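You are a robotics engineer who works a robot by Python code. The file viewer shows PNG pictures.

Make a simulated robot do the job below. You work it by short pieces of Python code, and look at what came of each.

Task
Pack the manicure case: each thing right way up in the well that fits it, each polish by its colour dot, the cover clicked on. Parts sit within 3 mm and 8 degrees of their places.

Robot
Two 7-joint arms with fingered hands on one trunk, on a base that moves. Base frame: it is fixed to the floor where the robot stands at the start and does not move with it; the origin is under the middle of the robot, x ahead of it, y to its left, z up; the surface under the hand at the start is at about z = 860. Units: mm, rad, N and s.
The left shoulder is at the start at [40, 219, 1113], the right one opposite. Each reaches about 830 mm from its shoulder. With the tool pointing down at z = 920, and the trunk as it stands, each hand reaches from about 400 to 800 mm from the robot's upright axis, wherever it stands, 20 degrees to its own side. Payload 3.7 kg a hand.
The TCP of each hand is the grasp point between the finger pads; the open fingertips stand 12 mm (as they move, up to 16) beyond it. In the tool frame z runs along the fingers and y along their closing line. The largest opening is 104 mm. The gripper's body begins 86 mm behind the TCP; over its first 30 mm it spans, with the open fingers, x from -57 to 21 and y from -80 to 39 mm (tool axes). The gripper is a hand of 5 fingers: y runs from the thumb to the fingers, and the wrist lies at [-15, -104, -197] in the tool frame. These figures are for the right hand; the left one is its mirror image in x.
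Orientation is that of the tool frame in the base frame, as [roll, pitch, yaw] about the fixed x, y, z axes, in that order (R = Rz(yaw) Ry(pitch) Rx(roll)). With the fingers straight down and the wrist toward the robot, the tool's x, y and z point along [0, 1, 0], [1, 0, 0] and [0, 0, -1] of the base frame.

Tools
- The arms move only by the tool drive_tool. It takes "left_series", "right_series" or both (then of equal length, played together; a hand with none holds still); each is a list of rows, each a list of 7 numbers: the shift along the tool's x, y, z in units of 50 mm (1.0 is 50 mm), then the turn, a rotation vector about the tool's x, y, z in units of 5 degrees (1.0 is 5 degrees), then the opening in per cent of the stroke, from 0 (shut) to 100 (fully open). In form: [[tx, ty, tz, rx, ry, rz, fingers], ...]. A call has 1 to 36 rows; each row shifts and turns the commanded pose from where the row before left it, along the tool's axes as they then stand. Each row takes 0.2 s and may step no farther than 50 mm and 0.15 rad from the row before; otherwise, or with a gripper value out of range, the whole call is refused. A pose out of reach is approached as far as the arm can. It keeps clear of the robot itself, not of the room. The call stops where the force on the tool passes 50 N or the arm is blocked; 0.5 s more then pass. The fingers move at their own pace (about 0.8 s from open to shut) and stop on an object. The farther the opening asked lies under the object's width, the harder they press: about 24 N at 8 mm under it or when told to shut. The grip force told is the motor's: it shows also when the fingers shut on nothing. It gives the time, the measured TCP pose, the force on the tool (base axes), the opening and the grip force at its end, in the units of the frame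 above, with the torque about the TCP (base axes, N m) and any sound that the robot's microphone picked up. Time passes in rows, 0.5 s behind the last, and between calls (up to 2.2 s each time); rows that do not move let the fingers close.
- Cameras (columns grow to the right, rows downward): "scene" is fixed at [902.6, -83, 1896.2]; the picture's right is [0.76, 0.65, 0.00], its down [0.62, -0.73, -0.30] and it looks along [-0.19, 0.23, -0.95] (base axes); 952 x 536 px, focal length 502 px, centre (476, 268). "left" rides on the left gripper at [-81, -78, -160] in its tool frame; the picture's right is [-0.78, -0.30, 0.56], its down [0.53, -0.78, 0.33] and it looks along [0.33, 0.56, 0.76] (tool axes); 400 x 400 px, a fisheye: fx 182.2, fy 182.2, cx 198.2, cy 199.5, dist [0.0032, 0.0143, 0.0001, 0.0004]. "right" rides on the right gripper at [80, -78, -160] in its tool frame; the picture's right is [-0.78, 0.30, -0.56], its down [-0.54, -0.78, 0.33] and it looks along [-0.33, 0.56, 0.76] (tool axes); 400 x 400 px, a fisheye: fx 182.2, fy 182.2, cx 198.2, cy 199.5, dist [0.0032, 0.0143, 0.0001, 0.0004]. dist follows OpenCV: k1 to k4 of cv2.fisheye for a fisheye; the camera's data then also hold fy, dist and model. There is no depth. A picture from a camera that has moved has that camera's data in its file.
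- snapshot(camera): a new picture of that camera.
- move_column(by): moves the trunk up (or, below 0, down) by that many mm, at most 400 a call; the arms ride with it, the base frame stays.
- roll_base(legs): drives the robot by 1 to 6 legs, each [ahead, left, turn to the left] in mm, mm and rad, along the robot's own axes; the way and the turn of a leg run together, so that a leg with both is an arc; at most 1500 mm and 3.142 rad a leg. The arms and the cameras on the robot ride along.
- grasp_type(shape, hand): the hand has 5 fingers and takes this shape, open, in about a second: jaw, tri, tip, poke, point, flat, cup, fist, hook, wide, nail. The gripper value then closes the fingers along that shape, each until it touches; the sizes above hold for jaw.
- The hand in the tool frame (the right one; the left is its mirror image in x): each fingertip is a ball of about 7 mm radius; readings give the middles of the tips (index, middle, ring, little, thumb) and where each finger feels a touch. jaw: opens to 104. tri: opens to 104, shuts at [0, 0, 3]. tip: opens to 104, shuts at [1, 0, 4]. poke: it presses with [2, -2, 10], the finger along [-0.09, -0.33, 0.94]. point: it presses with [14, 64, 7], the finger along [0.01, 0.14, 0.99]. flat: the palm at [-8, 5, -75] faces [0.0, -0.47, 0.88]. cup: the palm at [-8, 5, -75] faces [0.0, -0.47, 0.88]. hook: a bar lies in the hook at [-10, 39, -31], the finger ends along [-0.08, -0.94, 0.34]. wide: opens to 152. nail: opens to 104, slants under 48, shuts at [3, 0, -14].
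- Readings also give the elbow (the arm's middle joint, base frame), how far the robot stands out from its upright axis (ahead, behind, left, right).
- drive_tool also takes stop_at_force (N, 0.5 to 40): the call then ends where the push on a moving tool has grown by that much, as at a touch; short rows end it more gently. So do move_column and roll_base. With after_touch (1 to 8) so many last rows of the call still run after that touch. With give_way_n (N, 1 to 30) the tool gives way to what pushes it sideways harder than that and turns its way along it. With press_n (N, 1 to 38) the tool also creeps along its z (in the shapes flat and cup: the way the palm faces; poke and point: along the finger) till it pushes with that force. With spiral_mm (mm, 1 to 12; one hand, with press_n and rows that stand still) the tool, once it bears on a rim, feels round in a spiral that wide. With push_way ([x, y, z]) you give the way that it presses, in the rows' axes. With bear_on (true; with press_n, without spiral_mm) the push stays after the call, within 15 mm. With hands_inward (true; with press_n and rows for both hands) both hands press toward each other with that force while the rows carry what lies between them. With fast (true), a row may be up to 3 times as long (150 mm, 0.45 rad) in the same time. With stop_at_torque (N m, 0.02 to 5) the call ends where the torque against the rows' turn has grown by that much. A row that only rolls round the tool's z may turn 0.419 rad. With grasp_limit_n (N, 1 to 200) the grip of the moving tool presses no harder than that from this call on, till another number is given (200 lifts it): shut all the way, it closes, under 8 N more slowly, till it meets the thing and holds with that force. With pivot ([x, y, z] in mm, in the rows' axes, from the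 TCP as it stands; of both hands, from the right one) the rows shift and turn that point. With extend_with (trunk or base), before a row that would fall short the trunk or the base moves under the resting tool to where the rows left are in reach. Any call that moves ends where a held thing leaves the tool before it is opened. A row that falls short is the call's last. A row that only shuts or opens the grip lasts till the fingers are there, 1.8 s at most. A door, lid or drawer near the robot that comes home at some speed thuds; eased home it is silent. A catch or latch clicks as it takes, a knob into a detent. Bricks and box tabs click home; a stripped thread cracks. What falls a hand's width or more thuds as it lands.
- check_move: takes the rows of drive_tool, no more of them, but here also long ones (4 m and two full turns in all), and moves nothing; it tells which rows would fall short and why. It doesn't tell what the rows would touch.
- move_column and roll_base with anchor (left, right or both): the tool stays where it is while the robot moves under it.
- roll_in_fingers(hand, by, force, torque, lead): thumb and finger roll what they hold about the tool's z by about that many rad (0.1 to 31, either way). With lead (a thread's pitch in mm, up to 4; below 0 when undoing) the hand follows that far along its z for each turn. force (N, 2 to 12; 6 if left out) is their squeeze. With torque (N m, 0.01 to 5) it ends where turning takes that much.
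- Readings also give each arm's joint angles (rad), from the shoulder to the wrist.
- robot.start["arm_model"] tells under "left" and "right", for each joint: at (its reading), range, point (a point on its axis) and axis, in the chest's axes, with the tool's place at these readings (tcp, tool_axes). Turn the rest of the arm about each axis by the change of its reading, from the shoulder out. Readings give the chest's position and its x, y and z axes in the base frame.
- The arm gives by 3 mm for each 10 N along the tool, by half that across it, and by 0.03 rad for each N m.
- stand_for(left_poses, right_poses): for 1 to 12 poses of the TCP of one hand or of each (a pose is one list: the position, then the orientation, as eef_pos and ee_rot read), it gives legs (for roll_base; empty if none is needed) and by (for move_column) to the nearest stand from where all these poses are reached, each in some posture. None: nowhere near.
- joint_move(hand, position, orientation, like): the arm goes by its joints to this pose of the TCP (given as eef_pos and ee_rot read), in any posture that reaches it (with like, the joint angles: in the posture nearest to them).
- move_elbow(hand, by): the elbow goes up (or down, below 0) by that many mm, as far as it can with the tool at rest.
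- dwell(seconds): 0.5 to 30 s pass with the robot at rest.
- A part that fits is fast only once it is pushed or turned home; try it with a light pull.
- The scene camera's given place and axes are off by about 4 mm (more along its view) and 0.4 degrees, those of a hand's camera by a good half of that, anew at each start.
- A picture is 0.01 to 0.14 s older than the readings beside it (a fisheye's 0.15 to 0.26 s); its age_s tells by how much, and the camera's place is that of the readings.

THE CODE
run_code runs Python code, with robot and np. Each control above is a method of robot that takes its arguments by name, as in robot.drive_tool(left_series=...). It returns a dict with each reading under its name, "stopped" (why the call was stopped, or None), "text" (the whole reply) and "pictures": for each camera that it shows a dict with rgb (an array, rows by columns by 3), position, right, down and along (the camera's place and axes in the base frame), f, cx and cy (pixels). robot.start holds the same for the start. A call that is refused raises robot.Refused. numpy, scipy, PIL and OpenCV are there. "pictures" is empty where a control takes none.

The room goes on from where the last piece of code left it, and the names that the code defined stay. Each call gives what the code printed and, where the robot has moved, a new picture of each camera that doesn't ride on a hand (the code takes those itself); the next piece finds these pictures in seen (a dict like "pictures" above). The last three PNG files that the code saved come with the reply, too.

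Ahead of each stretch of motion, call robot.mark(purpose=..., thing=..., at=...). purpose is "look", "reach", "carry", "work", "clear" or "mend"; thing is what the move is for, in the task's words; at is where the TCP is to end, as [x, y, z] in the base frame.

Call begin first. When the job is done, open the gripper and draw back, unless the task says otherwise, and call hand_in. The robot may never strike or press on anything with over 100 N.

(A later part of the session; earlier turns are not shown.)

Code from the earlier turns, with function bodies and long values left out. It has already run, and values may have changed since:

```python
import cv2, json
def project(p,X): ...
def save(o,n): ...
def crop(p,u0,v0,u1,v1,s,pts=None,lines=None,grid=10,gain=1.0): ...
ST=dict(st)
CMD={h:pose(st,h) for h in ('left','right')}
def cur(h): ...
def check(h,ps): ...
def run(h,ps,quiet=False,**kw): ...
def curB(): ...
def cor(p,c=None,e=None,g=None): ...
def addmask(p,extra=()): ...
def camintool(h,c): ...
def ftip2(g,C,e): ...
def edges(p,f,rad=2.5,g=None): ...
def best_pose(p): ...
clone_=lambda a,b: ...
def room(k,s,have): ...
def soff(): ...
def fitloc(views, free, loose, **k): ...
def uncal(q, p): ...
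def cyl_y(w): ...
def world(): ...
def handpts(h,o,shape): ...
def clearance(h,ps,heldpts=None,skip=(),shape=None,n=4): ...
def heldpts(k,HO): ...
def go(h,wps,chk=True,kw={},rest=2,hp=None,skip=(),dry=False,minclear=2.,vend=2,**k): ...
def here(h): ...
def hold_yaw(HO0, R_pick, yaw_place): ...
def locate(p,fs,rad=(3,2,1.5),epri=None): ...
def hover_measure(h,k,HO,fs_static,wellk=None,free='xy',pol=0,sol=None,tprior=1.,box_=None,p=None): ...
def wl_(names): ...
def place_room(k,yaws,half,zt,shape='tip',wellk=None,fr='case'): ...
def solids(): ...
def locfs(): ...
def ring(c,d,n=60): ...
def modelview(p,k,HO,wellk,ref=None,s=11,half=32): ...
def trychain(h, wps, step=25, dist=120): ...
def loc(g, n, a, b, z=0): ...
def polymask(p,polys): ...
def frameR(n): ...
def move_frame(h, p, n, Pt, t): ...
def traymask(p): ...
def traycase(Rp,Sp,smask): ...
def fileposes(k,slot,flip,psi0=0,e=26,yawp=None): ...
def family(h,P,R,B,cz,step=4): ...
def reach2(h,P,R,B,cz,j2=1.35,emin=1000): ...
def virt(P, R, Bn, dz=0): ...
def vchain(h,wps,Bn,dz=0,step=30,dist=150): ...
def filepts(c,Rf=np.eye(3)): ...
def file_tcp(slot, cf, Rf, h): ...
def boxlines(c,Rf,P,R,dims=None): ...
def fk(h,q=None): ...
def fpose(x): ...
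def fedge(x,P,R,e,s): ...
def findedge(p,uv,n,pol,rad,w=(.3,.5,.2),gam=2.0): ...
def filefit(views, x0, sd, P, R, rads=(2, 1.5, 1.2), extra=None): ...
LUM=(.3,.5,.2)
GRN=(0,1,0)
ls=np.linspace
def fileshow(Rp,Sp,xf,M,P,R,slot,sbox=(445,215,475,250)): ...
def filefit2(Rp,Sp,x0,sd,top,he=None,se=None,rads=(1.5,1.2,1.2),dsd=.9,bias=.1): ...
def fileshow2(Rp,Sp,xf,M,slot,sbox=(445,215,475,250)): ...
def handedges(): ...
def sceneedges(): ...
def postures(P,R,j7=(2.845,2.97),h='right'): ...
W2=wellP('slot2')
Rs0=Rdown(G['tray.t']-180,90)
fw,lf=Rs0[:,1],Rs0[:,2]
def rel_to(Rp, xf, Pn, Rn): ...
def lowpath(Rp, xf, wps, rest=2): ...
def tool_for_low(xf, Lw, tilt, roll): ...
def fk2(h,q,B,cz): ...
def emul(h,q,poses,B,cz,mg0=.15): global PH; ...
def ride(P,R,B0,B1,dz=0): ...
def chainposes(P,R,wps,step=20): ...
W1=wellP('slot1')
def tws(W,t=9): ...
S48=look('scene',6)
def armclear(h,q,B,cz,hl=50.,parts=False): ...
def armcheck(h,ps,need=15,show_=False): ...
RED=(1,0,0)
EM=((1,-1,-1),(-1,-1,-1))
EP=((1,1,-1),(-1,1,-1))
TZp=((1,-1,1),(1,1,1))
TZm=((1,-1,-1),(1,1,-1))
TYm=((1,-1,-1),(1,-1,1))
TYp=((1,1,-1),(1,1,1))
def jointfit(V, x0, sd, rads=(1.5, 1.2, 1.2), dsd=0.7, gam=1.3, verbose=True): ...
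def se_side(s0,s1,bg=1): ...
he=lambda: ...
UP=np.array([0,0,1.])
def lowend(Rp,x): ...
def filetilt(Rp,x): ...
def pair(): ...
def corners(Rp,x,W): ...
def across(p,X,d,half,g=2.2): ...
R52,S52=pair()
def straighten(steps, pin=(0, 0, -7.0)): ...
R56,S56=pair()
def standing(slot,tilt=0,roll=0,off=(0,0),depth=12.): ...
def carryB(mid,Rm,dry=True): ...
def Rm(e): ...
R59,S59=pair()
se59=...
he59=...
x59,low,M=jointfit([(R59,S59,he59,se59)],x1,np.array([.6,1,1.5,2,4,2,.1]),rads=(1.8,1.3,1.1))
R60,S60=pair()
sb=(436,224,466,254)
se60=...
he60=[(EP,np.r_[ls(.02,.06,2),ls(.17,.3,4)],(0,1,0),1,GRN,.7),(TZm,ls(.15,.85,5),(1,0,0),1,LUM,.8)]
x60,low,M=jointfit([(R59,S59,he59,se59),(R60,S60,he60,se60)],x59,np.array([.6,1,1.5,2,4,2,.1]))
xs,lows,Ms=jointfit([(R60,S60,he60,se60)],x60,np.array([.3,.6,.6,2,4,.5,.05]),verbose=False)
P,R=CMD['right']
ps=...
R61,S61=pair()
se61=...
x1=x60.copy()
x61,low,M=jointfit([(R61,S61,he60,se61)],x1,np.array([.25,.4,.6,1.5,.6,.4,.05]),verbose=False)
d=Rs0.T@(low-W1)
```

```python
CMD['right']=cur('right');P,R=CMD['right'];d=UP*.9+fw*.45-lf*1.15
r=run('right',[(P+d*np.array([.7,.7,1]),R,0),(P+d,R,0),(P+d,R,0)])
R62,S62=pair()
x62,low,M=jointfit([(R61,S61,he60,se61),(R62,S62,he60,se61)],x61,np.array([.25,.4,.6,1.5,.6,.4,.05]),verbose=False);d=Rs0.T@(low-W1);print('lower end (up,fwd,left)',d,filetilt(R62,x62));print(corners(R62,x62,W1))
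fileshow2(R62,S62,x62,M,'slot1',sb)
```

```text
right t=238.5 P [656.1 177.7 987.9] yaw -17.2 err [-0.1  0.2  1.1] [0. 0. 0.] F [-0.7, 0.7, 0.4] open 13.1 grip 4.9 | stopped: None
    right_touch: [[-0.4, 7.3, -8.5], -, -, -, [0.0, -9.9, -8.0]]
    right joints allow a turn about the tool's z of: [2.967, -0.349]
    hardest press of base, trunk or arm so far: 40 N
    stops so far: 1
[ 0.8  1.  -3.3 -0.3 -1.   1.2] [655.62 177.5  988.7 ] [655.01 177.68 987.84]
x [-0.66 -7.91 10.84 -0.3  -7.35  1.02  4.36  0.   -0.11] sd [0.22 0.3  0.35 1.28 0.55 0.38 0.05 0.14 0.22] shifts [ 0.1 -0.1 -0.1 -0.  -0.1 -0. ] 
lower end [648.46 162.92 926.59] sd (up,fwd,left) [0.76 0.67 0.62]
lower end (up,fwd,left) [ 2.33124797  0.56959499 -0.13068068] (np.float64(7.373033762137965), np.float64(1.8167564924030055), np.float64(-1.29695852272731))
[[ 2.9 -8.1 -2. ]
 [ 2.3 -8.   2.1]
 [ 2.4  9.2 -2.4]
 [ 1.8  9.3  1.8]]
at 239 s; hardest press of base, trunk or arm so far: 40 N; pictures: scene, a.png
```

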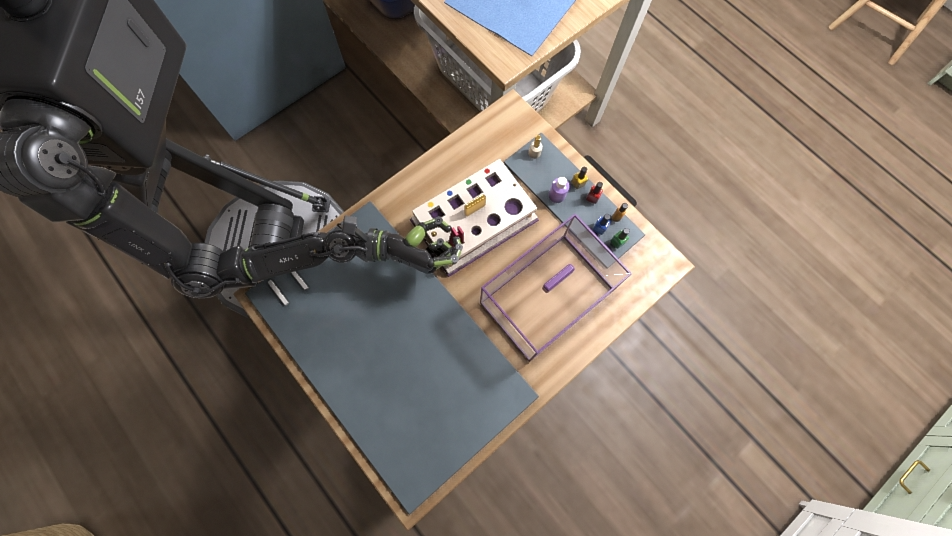

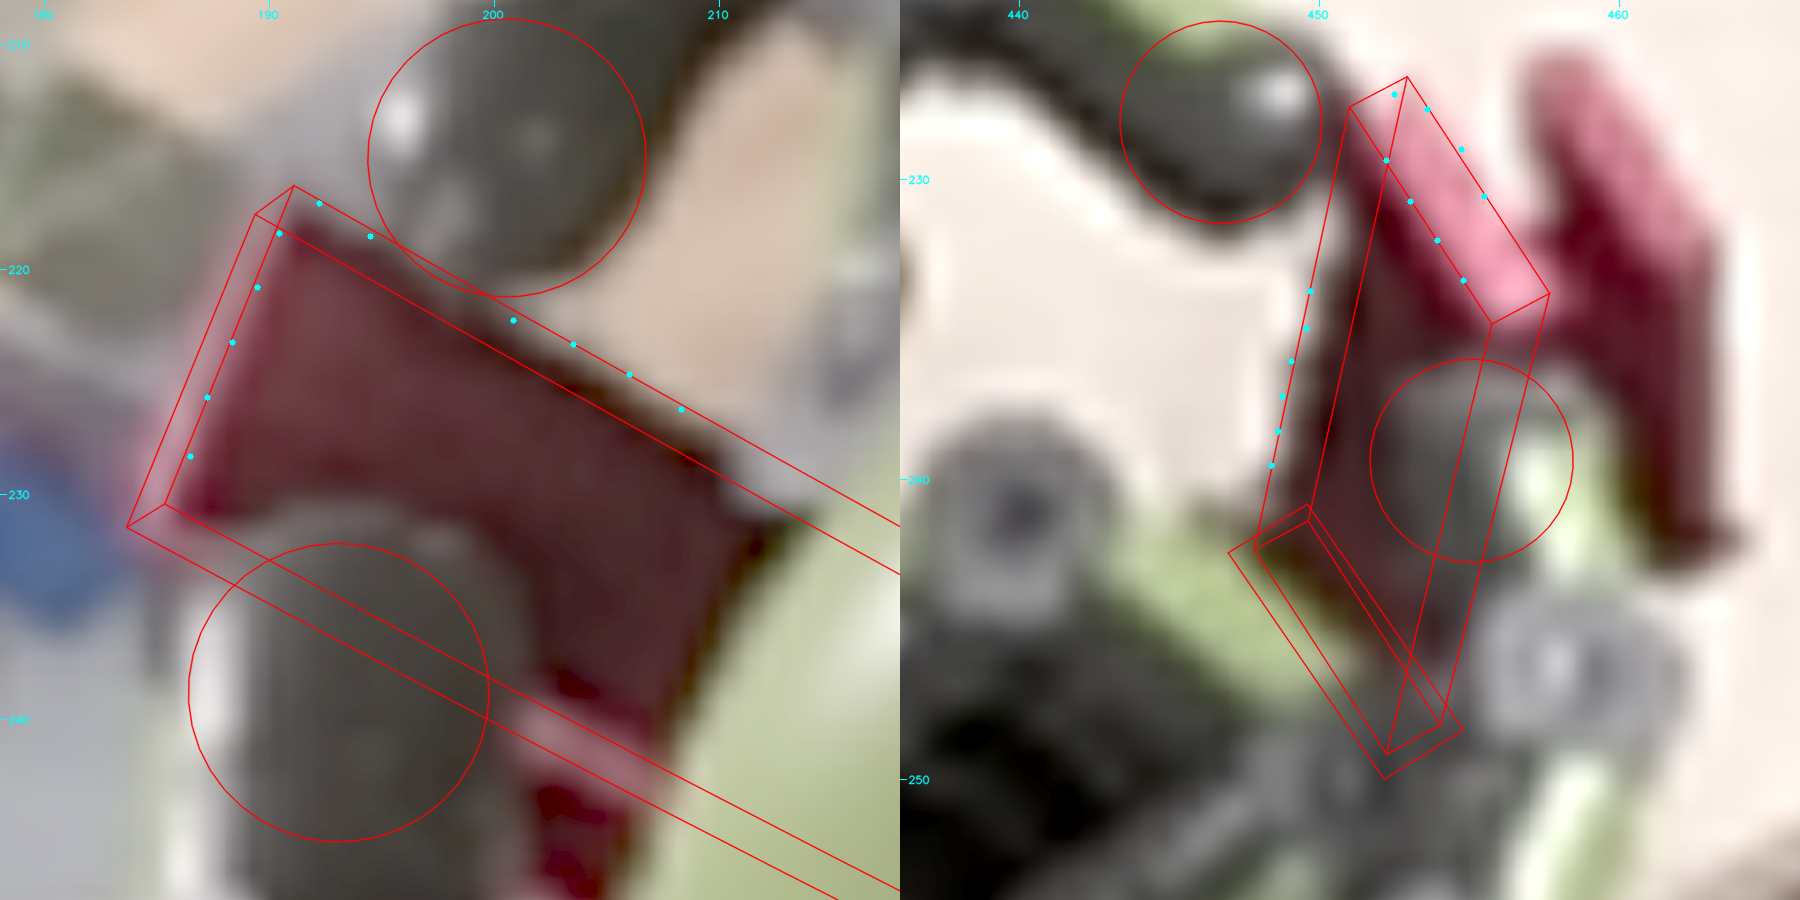

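```python
ps=straighten([(.4,.6,0,0,0),(.5,1.8,0,0,0),(.6,3.2,0,0,0),(.8,4.8,0,0,0),(1.4,6.5,0,0,0),(3,8.3,.2,.4,.2),(5,10,.5,.8,.5),(7,11.5,.8,1.2,.8),(8.5,12.8,1.1,1.5,1.1),(8.8,13.8,1.2,1.5,1.2)]);ps.append(ps[-1]);armcheck('right',ps,need=10)
r=run('right',ps,stop_at_force=2)
R63,S63=pair()
x1=x62.copy();x1[4]=1;x1[7:]=0;print('lower end by guess (up,fwd,left)',Rs0.T@(lowend(R63,x1)-W1))
fileshow2(R63,S63,x1,[],'slot1',sb);save(np.hstack([crop(cor(p),178,208,218,248,20,gain=2) for p in(R62,R63)]),'b.png')
```

```text
arm clearance (elbow, forearm, wrist) [38. 14. 38.] end [ 0.29  0.26 -0.27  1.51 -0.69 -0.31  2.54] elbow [ 305. -211.  937.] jump 0.01
right t=239.9 P [655.9 177.5 986.4] yaw -17.2 err [ 3.4  7.9 12.5] [ 1.78  0.73 -0.02] F [-0.5, -0.4, -0.3] open 12.9 grip 5.2 | stopped: stopped in row 5 (right hand): the force on the tool changed by as much as was asked; the commanded pose now lies on the row's line, as far along as the tool got
    right_touch: [[0.0, 7.6, -8.0], -, -, -, [-1.3, -10.9, -6.8]]
    right joints allow a turn about the tool's z of: [2.967, -0.349]
    hardest press of base, trunk or arm so far: 40 N
    stops so far: 1
    stopped in row 5 (right hand): the force on the tool changed by as much as was asked; the commanded pose now lies on the row's line, as far along as the tool got
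[-0.4  2.5 -2.2 -0.1 -0.  -1.5] [654.42 177.29 986.19] [654.81 177.48 986.34]
lower end by guess (up,fwd,left) [-0.67477798 -0.36024012  8.51863747]
at 240 s; hardest press of base, trunk or arm so far: 40 N; pictures: scene, a.png, b.png
```

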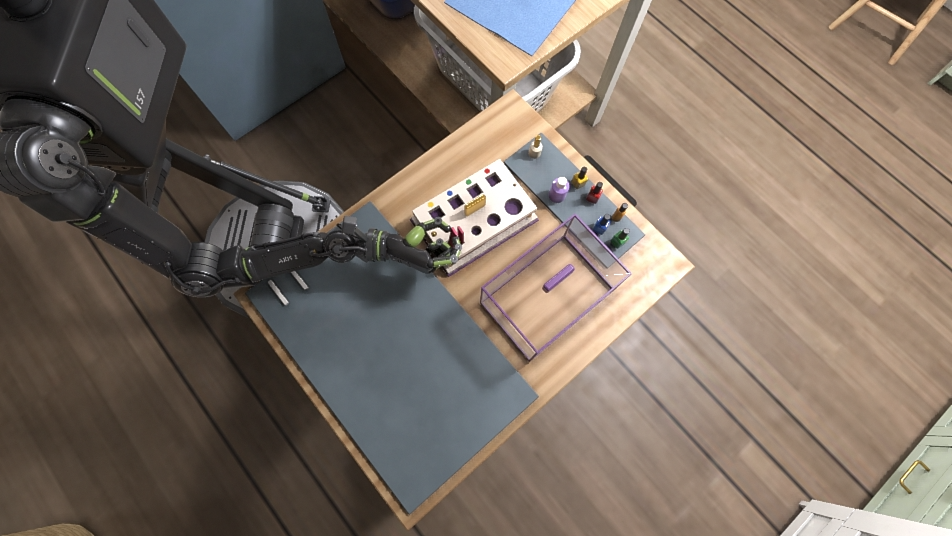

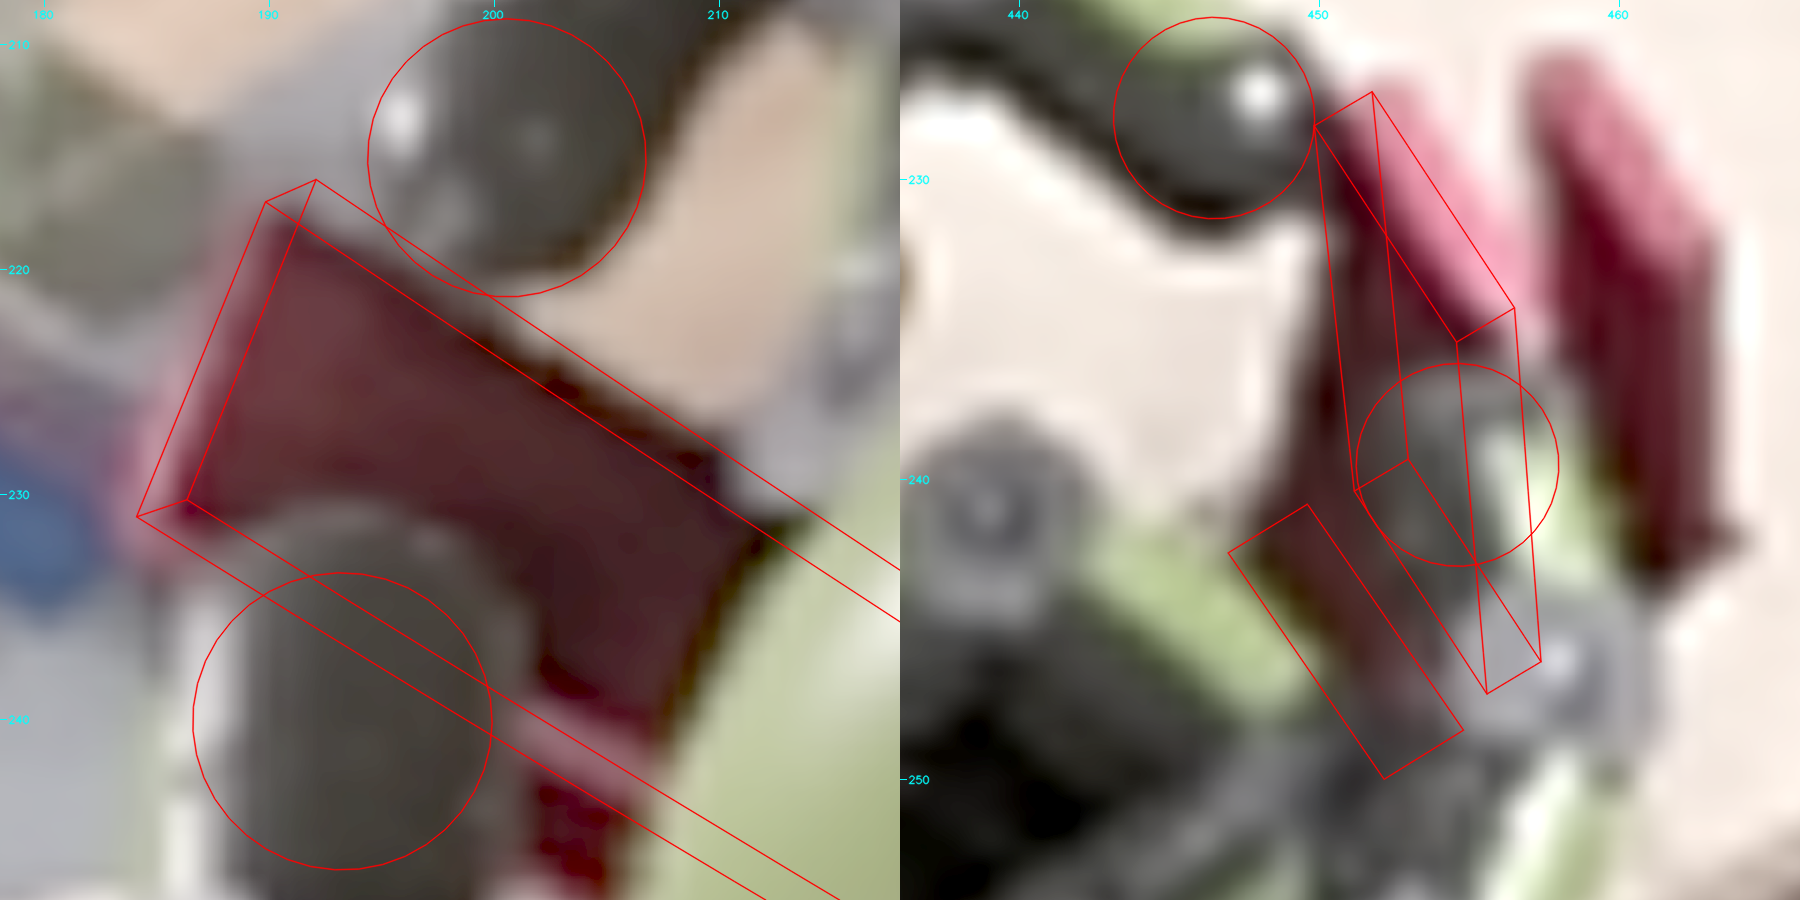

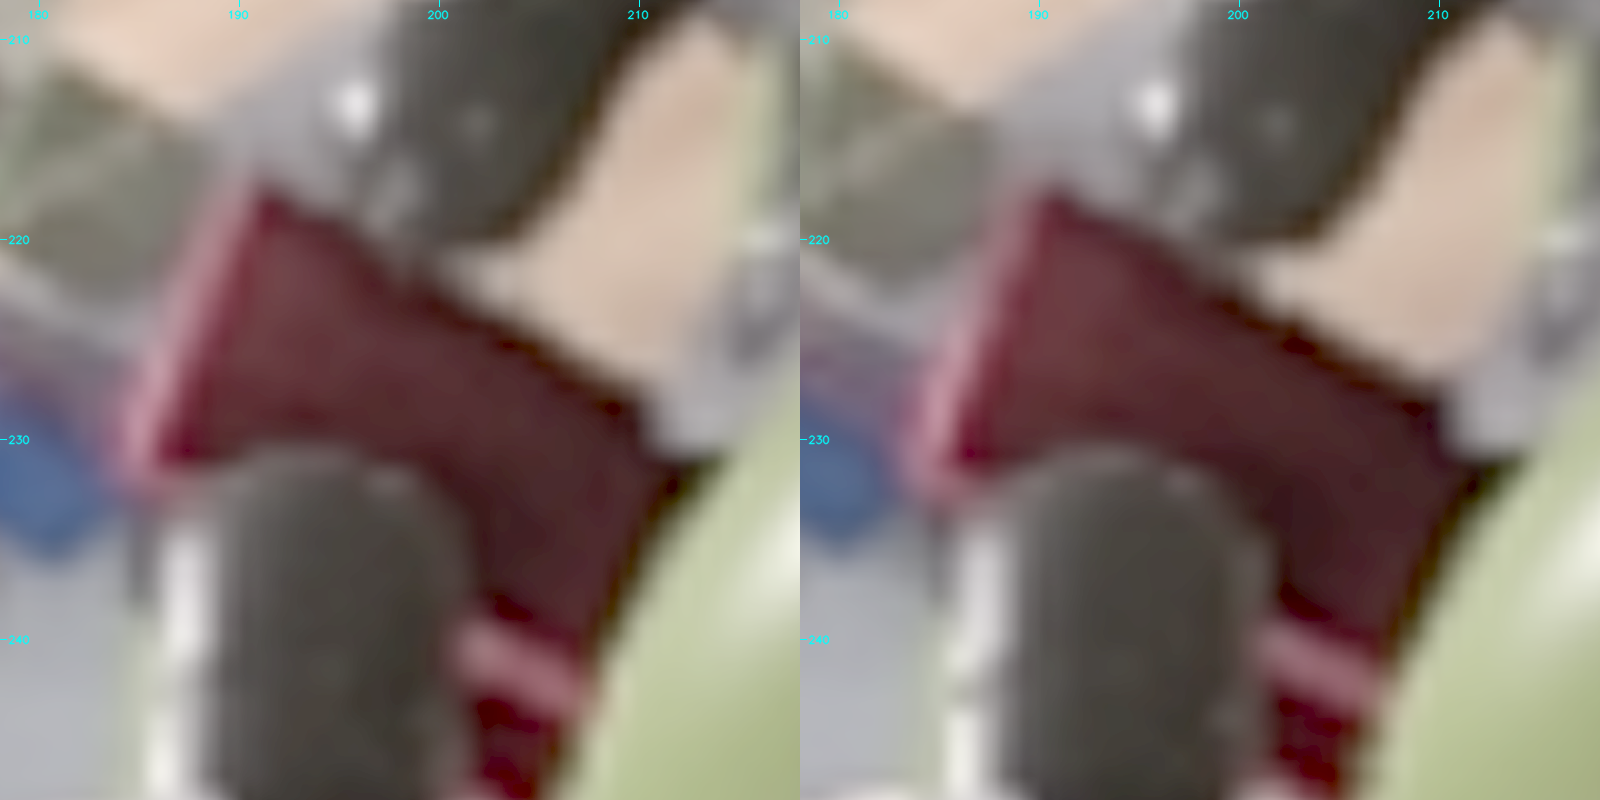

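```python
x1=x62.copy();x1[2]+=.3;x1[7:]=0
se63=[(EM,ls(.4,.8,6),(0,-1,-1),1,GRN,.25),(TZp,ls(.15,.7,4),(0,0,1),1,GRN,.35),(TZm,ls(.25,.8,4),(0,0,1),1,RED,.3),(TYm,[.7],(0,-1,0),1,GRN,.5)]
x63,low,M=jointfit([(R63,S63,he60,se63)],x1,np.array([.25,.4,.6,1.5,.8,.5,.05]),verbose=True);d=Rs0.T@(low-W1);print('lower end (up,fwd,left)',d,filetilt(R63,x63));print(corners(R63,x63,W1))
def slotortho(p,W,s=36,z=0):
    f=np.linspace(14,-18,32*s//2);l=np.linspace(14,-10,24*s//2);F,L=np.meshgrid(f,l,indexing='ij');X=W+F[...,None]*fw+L[...,None]*lf+UP*z;uv=project(cor(p),X).astype(np.float32)
    o=cv2.remap(p['rgb'],uv[...,0],uv[...,1],cv2.INTER_LANCZOS4);o=np.ascontiguousarray((255*(o/255.)**.75).astype(np.uint8));k=s/2
    cv2.rectangle(o,(int((14-3.25)*k),int((14-9.85)*k)),(int((14+3.25)*k),int((14+9.85)*k)),(0,255,255),1);return o
save(np.vstack([np.hstack([slotortho(p,W1) for p in(S48,S60,S61,S62)]),np.hstack([slotortho(S63,W1),slotortho(S48,W2),slotortho(S52,W2),slotortho(S56,W2)])]),'a.png')
```

```text
x [-0.75 -7.69 11.28 -0.56 -7.44  0.98  4.35 -0.07 -0.12] sd [0.24 0.37 0.41 1.41 0.68 0.47 0.05 0.17 0.24] shifts [0.  0.2 0. ] 
lower end [647.33 163.15 924.58] sd (up,fwd,left) [0.8  0.79 0.77]
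   0 right ((1, 1, -1), (-1, 1, -1)) [ 0.26  0.32  0.35  0.02  0.01 -0.12]
   0 right ((1, -1, -1), (1, 1, -1)) [ 0.08 -0.1  -0.18  0.2  -0.18]
   0 scene ((1, -1, -1), (-1, -1, -1)) [ 0.12  0.14 -0.06 -0.04  0.07 -0.12]
   0 scene ((1, -1, 1), (1, 1, 1)) [-0.1  -0.1   0.09  0.96]
   0 scene ((1, -1, -1), (1, 1, -1)) [-0.08  0.02  0.02 -0.09]
   0 scene ((1, -1, -1), (1, -1, 1)) [-0.32]
lower end (up,fwd,left) [ 0.32281037 -0.57284484 -0.22967692] (np.float64(7.454525362446879), np.float64(1.788872541841381), np.float64(-1.5118709960030188))
[[ 0.8 -9.3 -2.1]
 [ 0.3 -9.2  2.1]
 [ 0.4  8.  -2.5]
 [-0.2  8.1  1.6]]
at 240 s; hardest press of base, trunk or arm so far: 40 N; pictures: a.png
```

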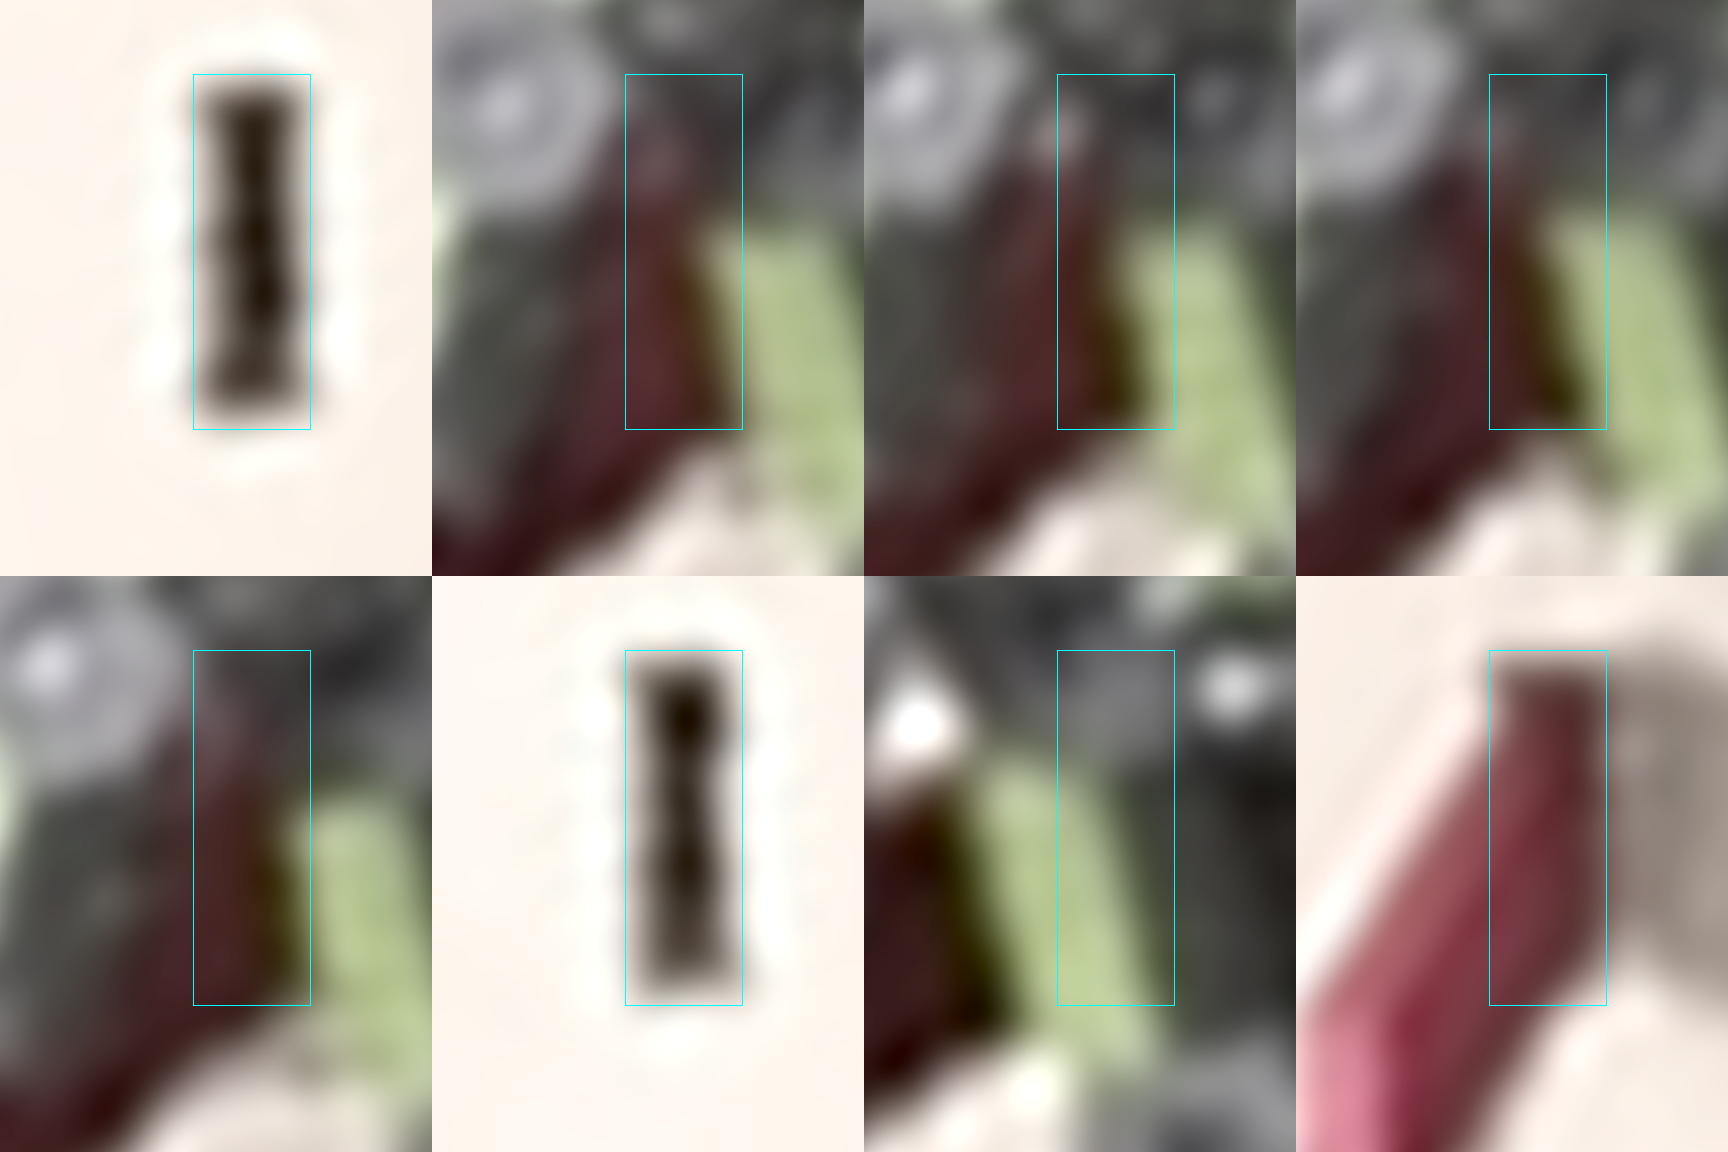

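```python
ps=straighten([(.4,-.6,-1.0,0,0),(.55,-.5,-1.25,0,0),(.55,.3,-1.25,0,0),(.6,1.4,-1.25,0,0),(.7,2.8,-1.25,0,0),(1.1,4.5,-1.2,0,0),(2.6,6.3,-1,.4,.2),(4.6,8,-.7,.8,.5),(6.7,9.6,-.4,1.2,.8),(8.3,11,-.1,1.5,1.1),(8.7,12,0,1.5,1.2)]);ps.append(ps[-1]);armcheck('right',ps,need=10)
r=run('right',ps,stop_at_force=2)
R64,S64=pair()
x1=x63.copy();x1[7:]=0
if not r['stopped'] or here('right')[0][2]<980: x1[4]=1
print('lower end by guess (up,fwd,left)',Rs0.T@(lowend(R64,x1)-W1))
fileshow2(R64,S64,x1,[],'slot1',sb);save(np.hstack([crop(cor(p),178,208,218,248,20,gain=2) for p in(R63,R64)]),'b.png')
```

```text
arm clearance (elbow, forearm, wrist) [38. 14. 39.] end [ 0.29  0.26 -0.27  1.51 -0.68 -0.31  2.54] elbow [ 305. -211.  937.] jump 0.01
right t=241.5 P [656.9 176.4 985.7] yaw -17.2 err [ 3.4  7.3 11.5] [ 1.78  0.73 -0.02] F [-0.1, -0.3, 0.1] open 12.3 grip 4.7 | stopped: stopped in row 5 (right hand): the force on the tool changed by as much as was asked; the commanded pose now lies on the row's line, as far along as the tool got
    right_touch: [[-1.4, 6.8, -7.8], -, -, -, [-1.1, -11.6, -6.7]]
    right joints allow a turn about the tool's z of: [2.967, -0.349]
    hardest press of base, trunk or arm so far: 40 N
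    stops so far: 1
    stopped in row 5 (right hand): the force on the tool changed by as much as was asked; the commanded pose now lies on the row's line, as far along as the tool got
[-0.9  1.7 -1.6  0.1 -0.   0.2] [655.94 176.81 986.39] [655.81 176.38 985.64]
lower end by guess (up,fwd,left) [ 0.48976289  1.03643854 -0.46877363]
at 242 s; hardest press of base, trunk or arm so far: 40 N; pictures: scene, a.png, b.png
```

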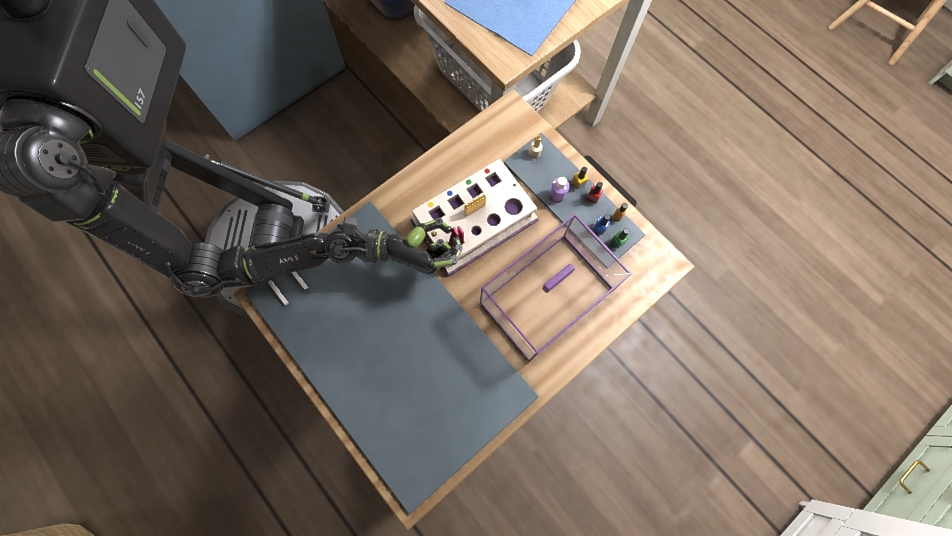

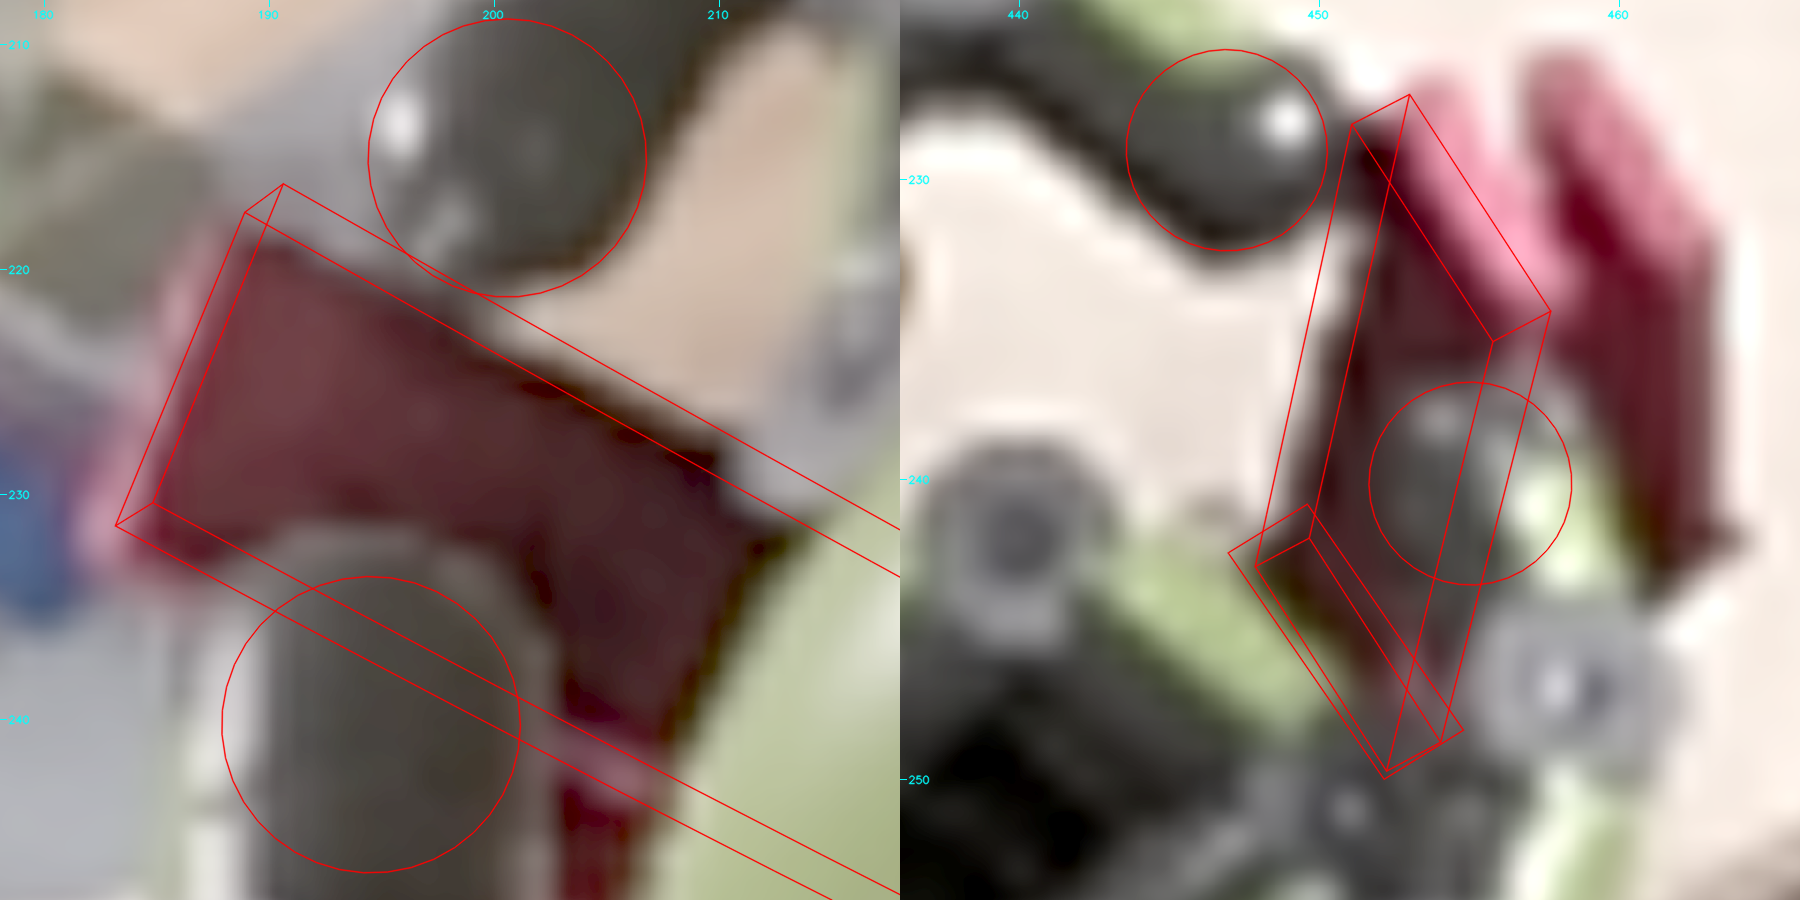

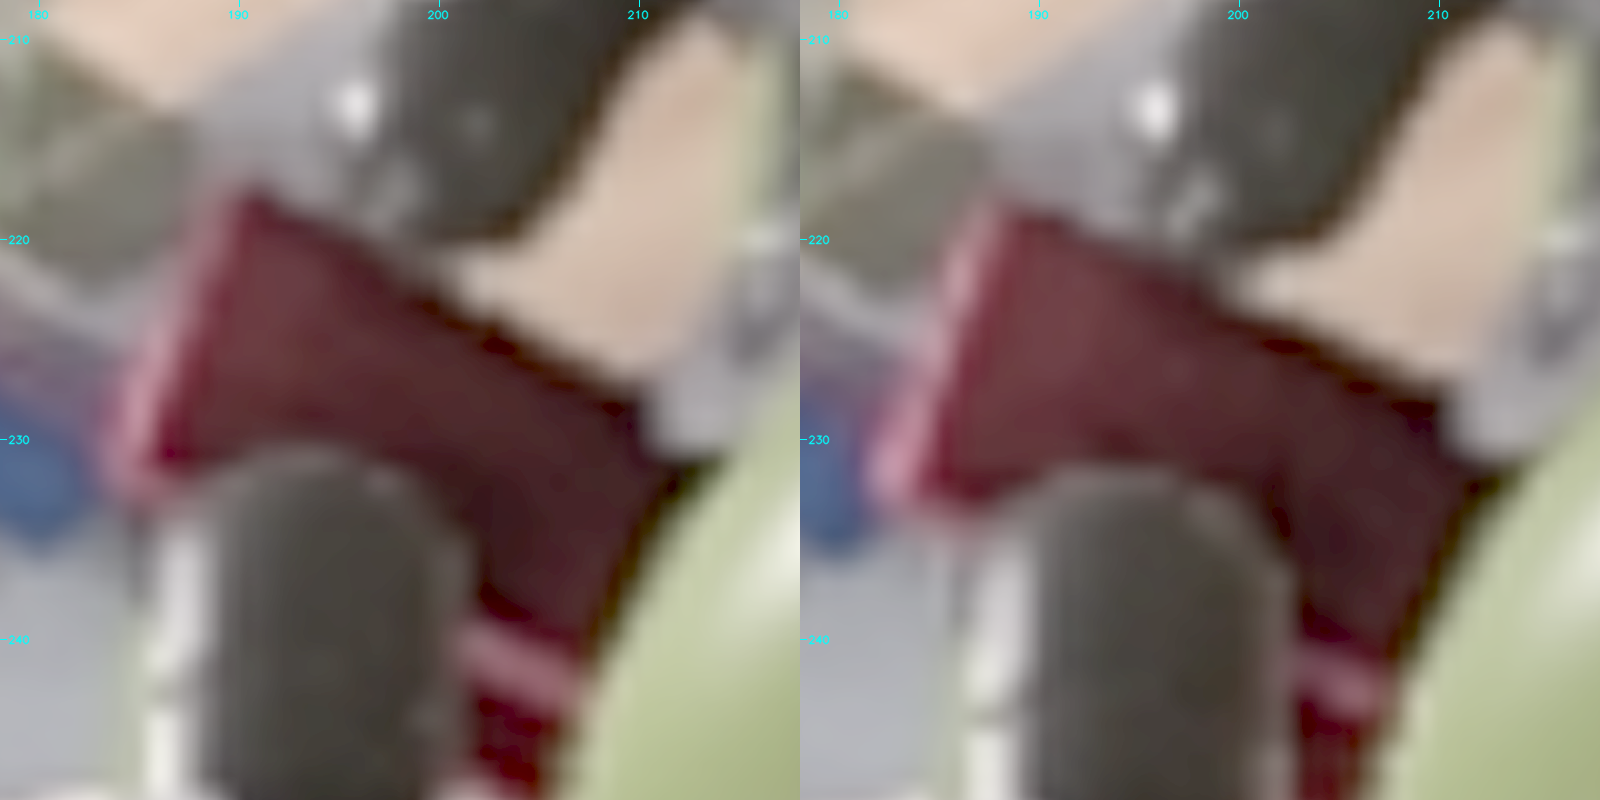

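```python
x1=x63.copy();x1[0]=-1.6;x1[1]=-6.6;x1[2]=12.3;x1[4]=-9.3;x1[5]=0;x1[7:]=0
se64=[(EM,ls(.42,.9,7),(0,-1,-1),1,GRN,.25),(TZp,ls(.1,.45,3),(0,0,1),1,GRN,.35),(TZm,ls(.25,.8,4),(0,0,1),1,RED,.3),(TYm,[.7],(0,-1,0),1,GRN,.5)]
x64,low,M=jointfit([(R64,S64,he60,se64)],x1,np.array([.6,.8,1,3,1.5,1.2,.05]),verbose=True);d=Rs0.T@(low-W1);print('lower end (up,fwd,left)',d,filetilt(R64,x64));print(corners(R64,x64,W1))
fileshow2(R64,S64,x64,M,'slot1',sb)
save(np.hstack([slotortho(p,W1) for p in(S59,S63,S64)]),'b.png')
```

```text
x [ -1.39  -6.37  11.72  -1.61 -10.05  -0.65   4.35  -0.06  -0.04] sd [0.43 0.57 0.54 2.49 1.14 1.07 0.05 0.21 0.27] shifts [ 0.3  0.2 -0. ] 
lower end [649.7  161.08 925.57] sd (up,fwd,left) [0.87 1.3  1.31]
   0 right ((1, 1, -1), (-1, 1, -1)) [ 0.54  0.21  0.37 -0.17 -0.53 -0.59]
   0 right ((1, -1, -1), (1, 1, -1)) [ 0.39  0.25 -0.09 -0.14  0.02]
   0 scene ((1, -1, -1), (-1, -1, -1)) [ 0.28 -0.1   0.05  0.01 -0.11  0.06 -0.05]
   0 scene ((1, -1, 1), (1, 1, 1)) [-0.26  0.03  0.98]
   0 scene ((1, -1, -1), (1, 1, -1)) [-0.17  0.02  0.02 -0.05]
   0 scene ((1, -1, -1), (1, -1, 1)) [0.02]
lower end (up,fwd,left) [ 1.31455592  2.27560349 -1.55488276] (np.float64(10.10838357915408), np.float64(0.304675504127004), np.float64(-2.4541828726944015))
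[[ 1.7 -6.5 -3.2]
 [ 0.9 -6.3  0.9]
 [ 1.7 10.8 -4. ]
 [ 1.  11.   0.1]]
at 242 s; hardest press of base, trunk or arm so far: 40 N; pictures: a.png, b.png
```

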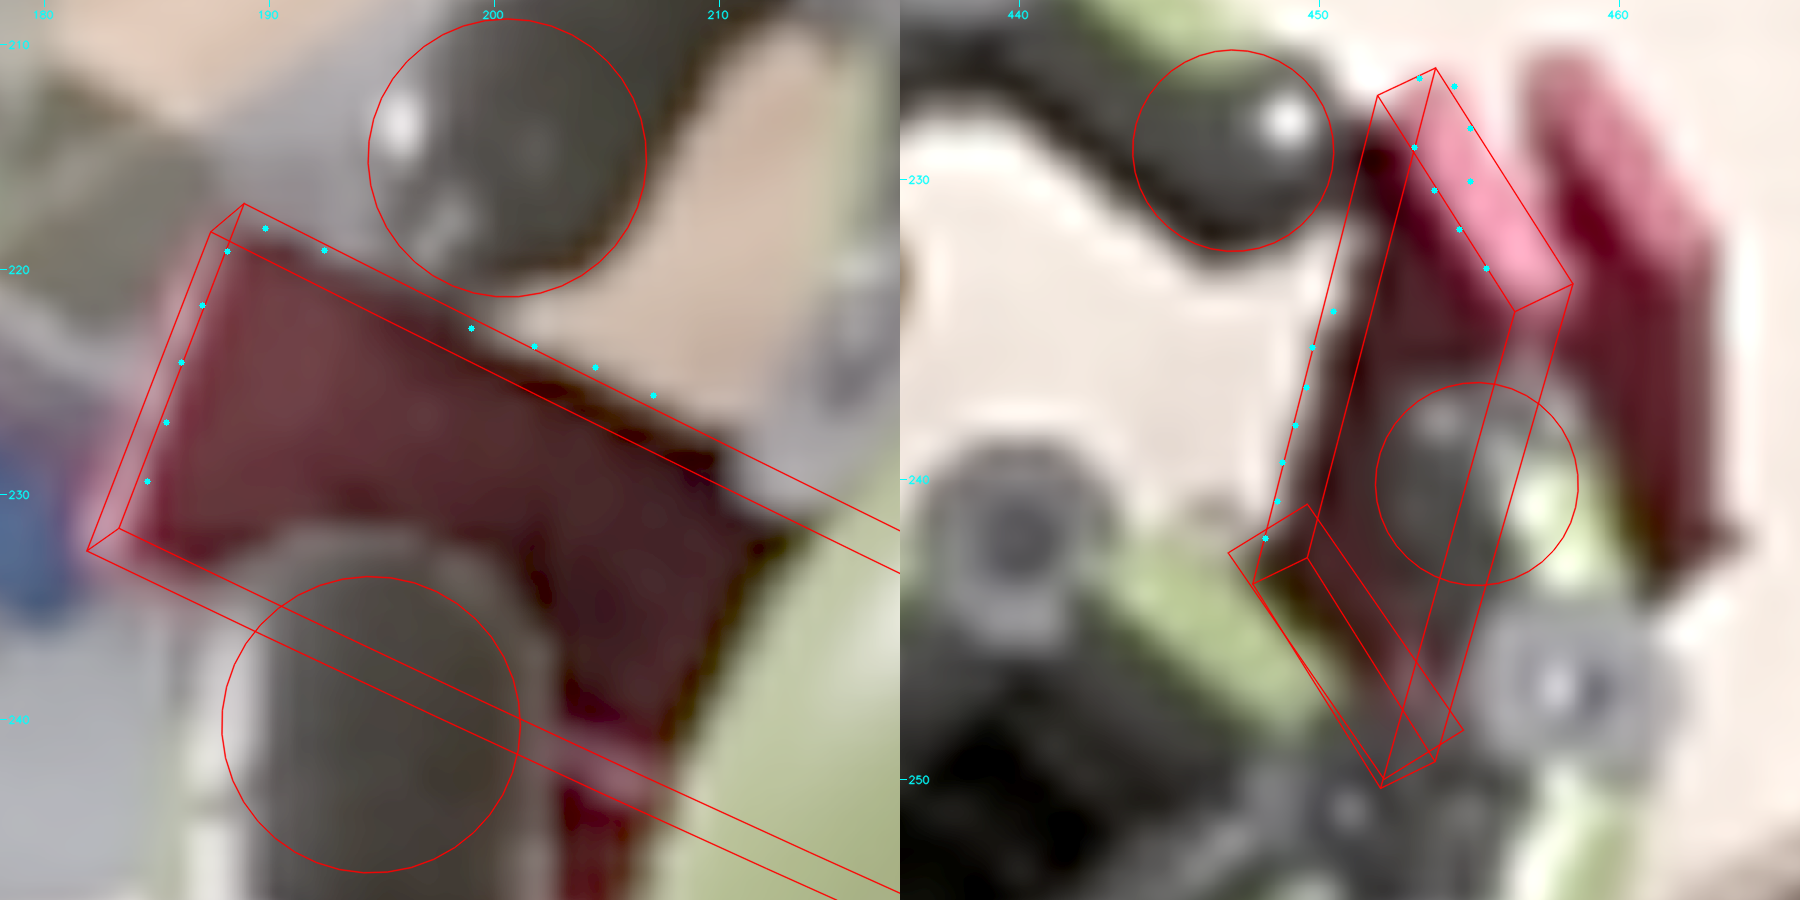

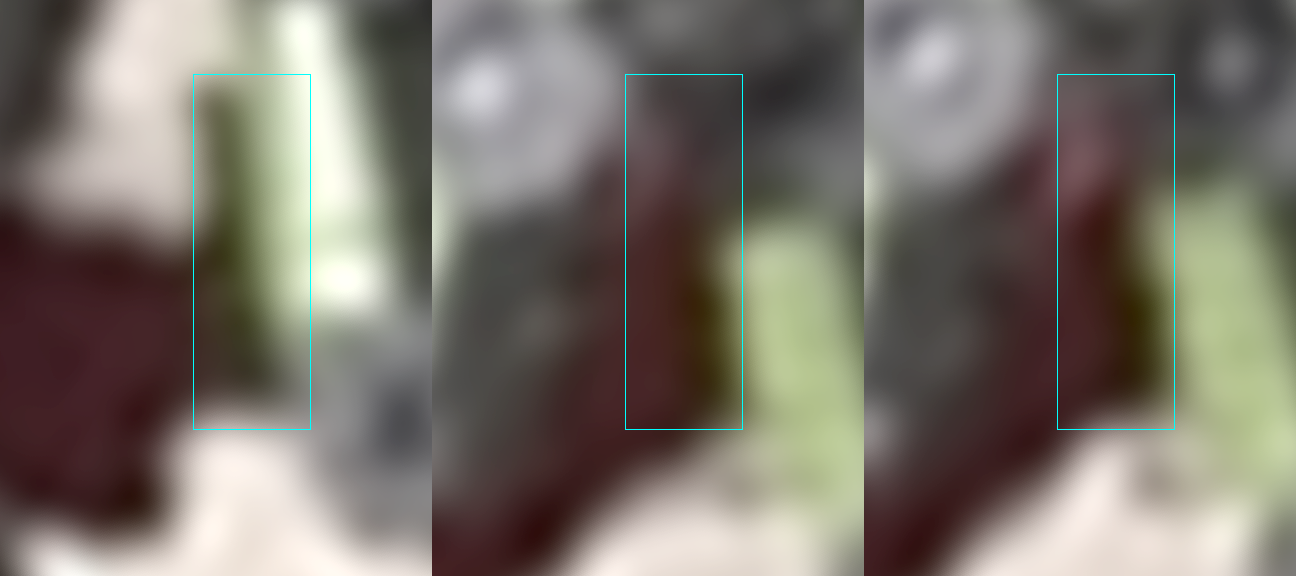

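```python
xg=x64.copy();xg[5]=0.;xg[4]=-9.7;xg[3]=-.8
L0=lowend(R64,xg);print(Rs0.T@(L0-W1));L1=W1+UP*7-fw*1.5
robot.mark(purpose='mend',thing='second nail file',at=[650,170,976])
wl=[(L0+UP*u+(L1-L0)*np.array([f,f,0]),9.7,1+19*g) for u,f,g in((2,0,0),(4,.3,.25),(5.3,.65,.6),(5.9,.9,.88),(6,1,1))]
ps=lowpath(R64,xg,wl);CMD['right']=cur('right')
print(clearance('right',ps,filepts(*fpose(xg)),skip=('fileAP',))[:3],check('right',ps).split('\n')[0]);armcheck('right',ps)
r=run('right',ps)
R65,S65=pair();print('lower end by model (up,fwd,left)',Rs0.T@(lowend(R65,xg)-W1))
sb=(440,228,470,258);fileshow2(R65,S65,xg,[],'slot1',sb);save(crop(cor(S65),*sb,30,gain=1.4),'c.png')
```

```text
[ 1.25337463  1.65998693 -1.16851916]
[('held-tray', (0.7, 0)), ('tray', (9.9, 6)), ('held-post1', (22.9, 0))] every row is in reach
arm clearance (elbow, forearm, wrist) [35. 19. 50.] end [ 0.4   0.37 -0.37  1.56 -0.22 -0.57  2.55] elbow [ 345. -218.  959.] jump 0.13
right t=243.0 P [672.8 172.5 986.7] yaw -18.9 err [-0.7  0.5 -0.9] [-0.05  0.22  0.08] F [-0.4, -0.5, -0.7] open 12.2 grip 4.8 | stopped: None
    left_mean force: [0.34, -0.26, 0.16]
    right_mean force: [0.41, 0.11, 0.15]
    right_touch: [[-1.0, 6.8, -7.6], -, -, -, [-0.6, -10.5, -6.9]]
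    right joints allow a turn about the tool's z of: [2.967, -0.698]
    hardest press of base, trunk or arm so far: 40 N
    stops so far: 1
[ 0.2  0.6 -6.4  0.2 -0.3 -0.6] [671.86 172.65 988.01] [671.71 172.48 986.64]
lower end by model (up,fwd,left) [ 7.04271578 -2.08053908 -0.19918455]
at 243 s; hardest press of base, trunk or arm so far: 40 N; pictures: scene, a.png, c.png
```

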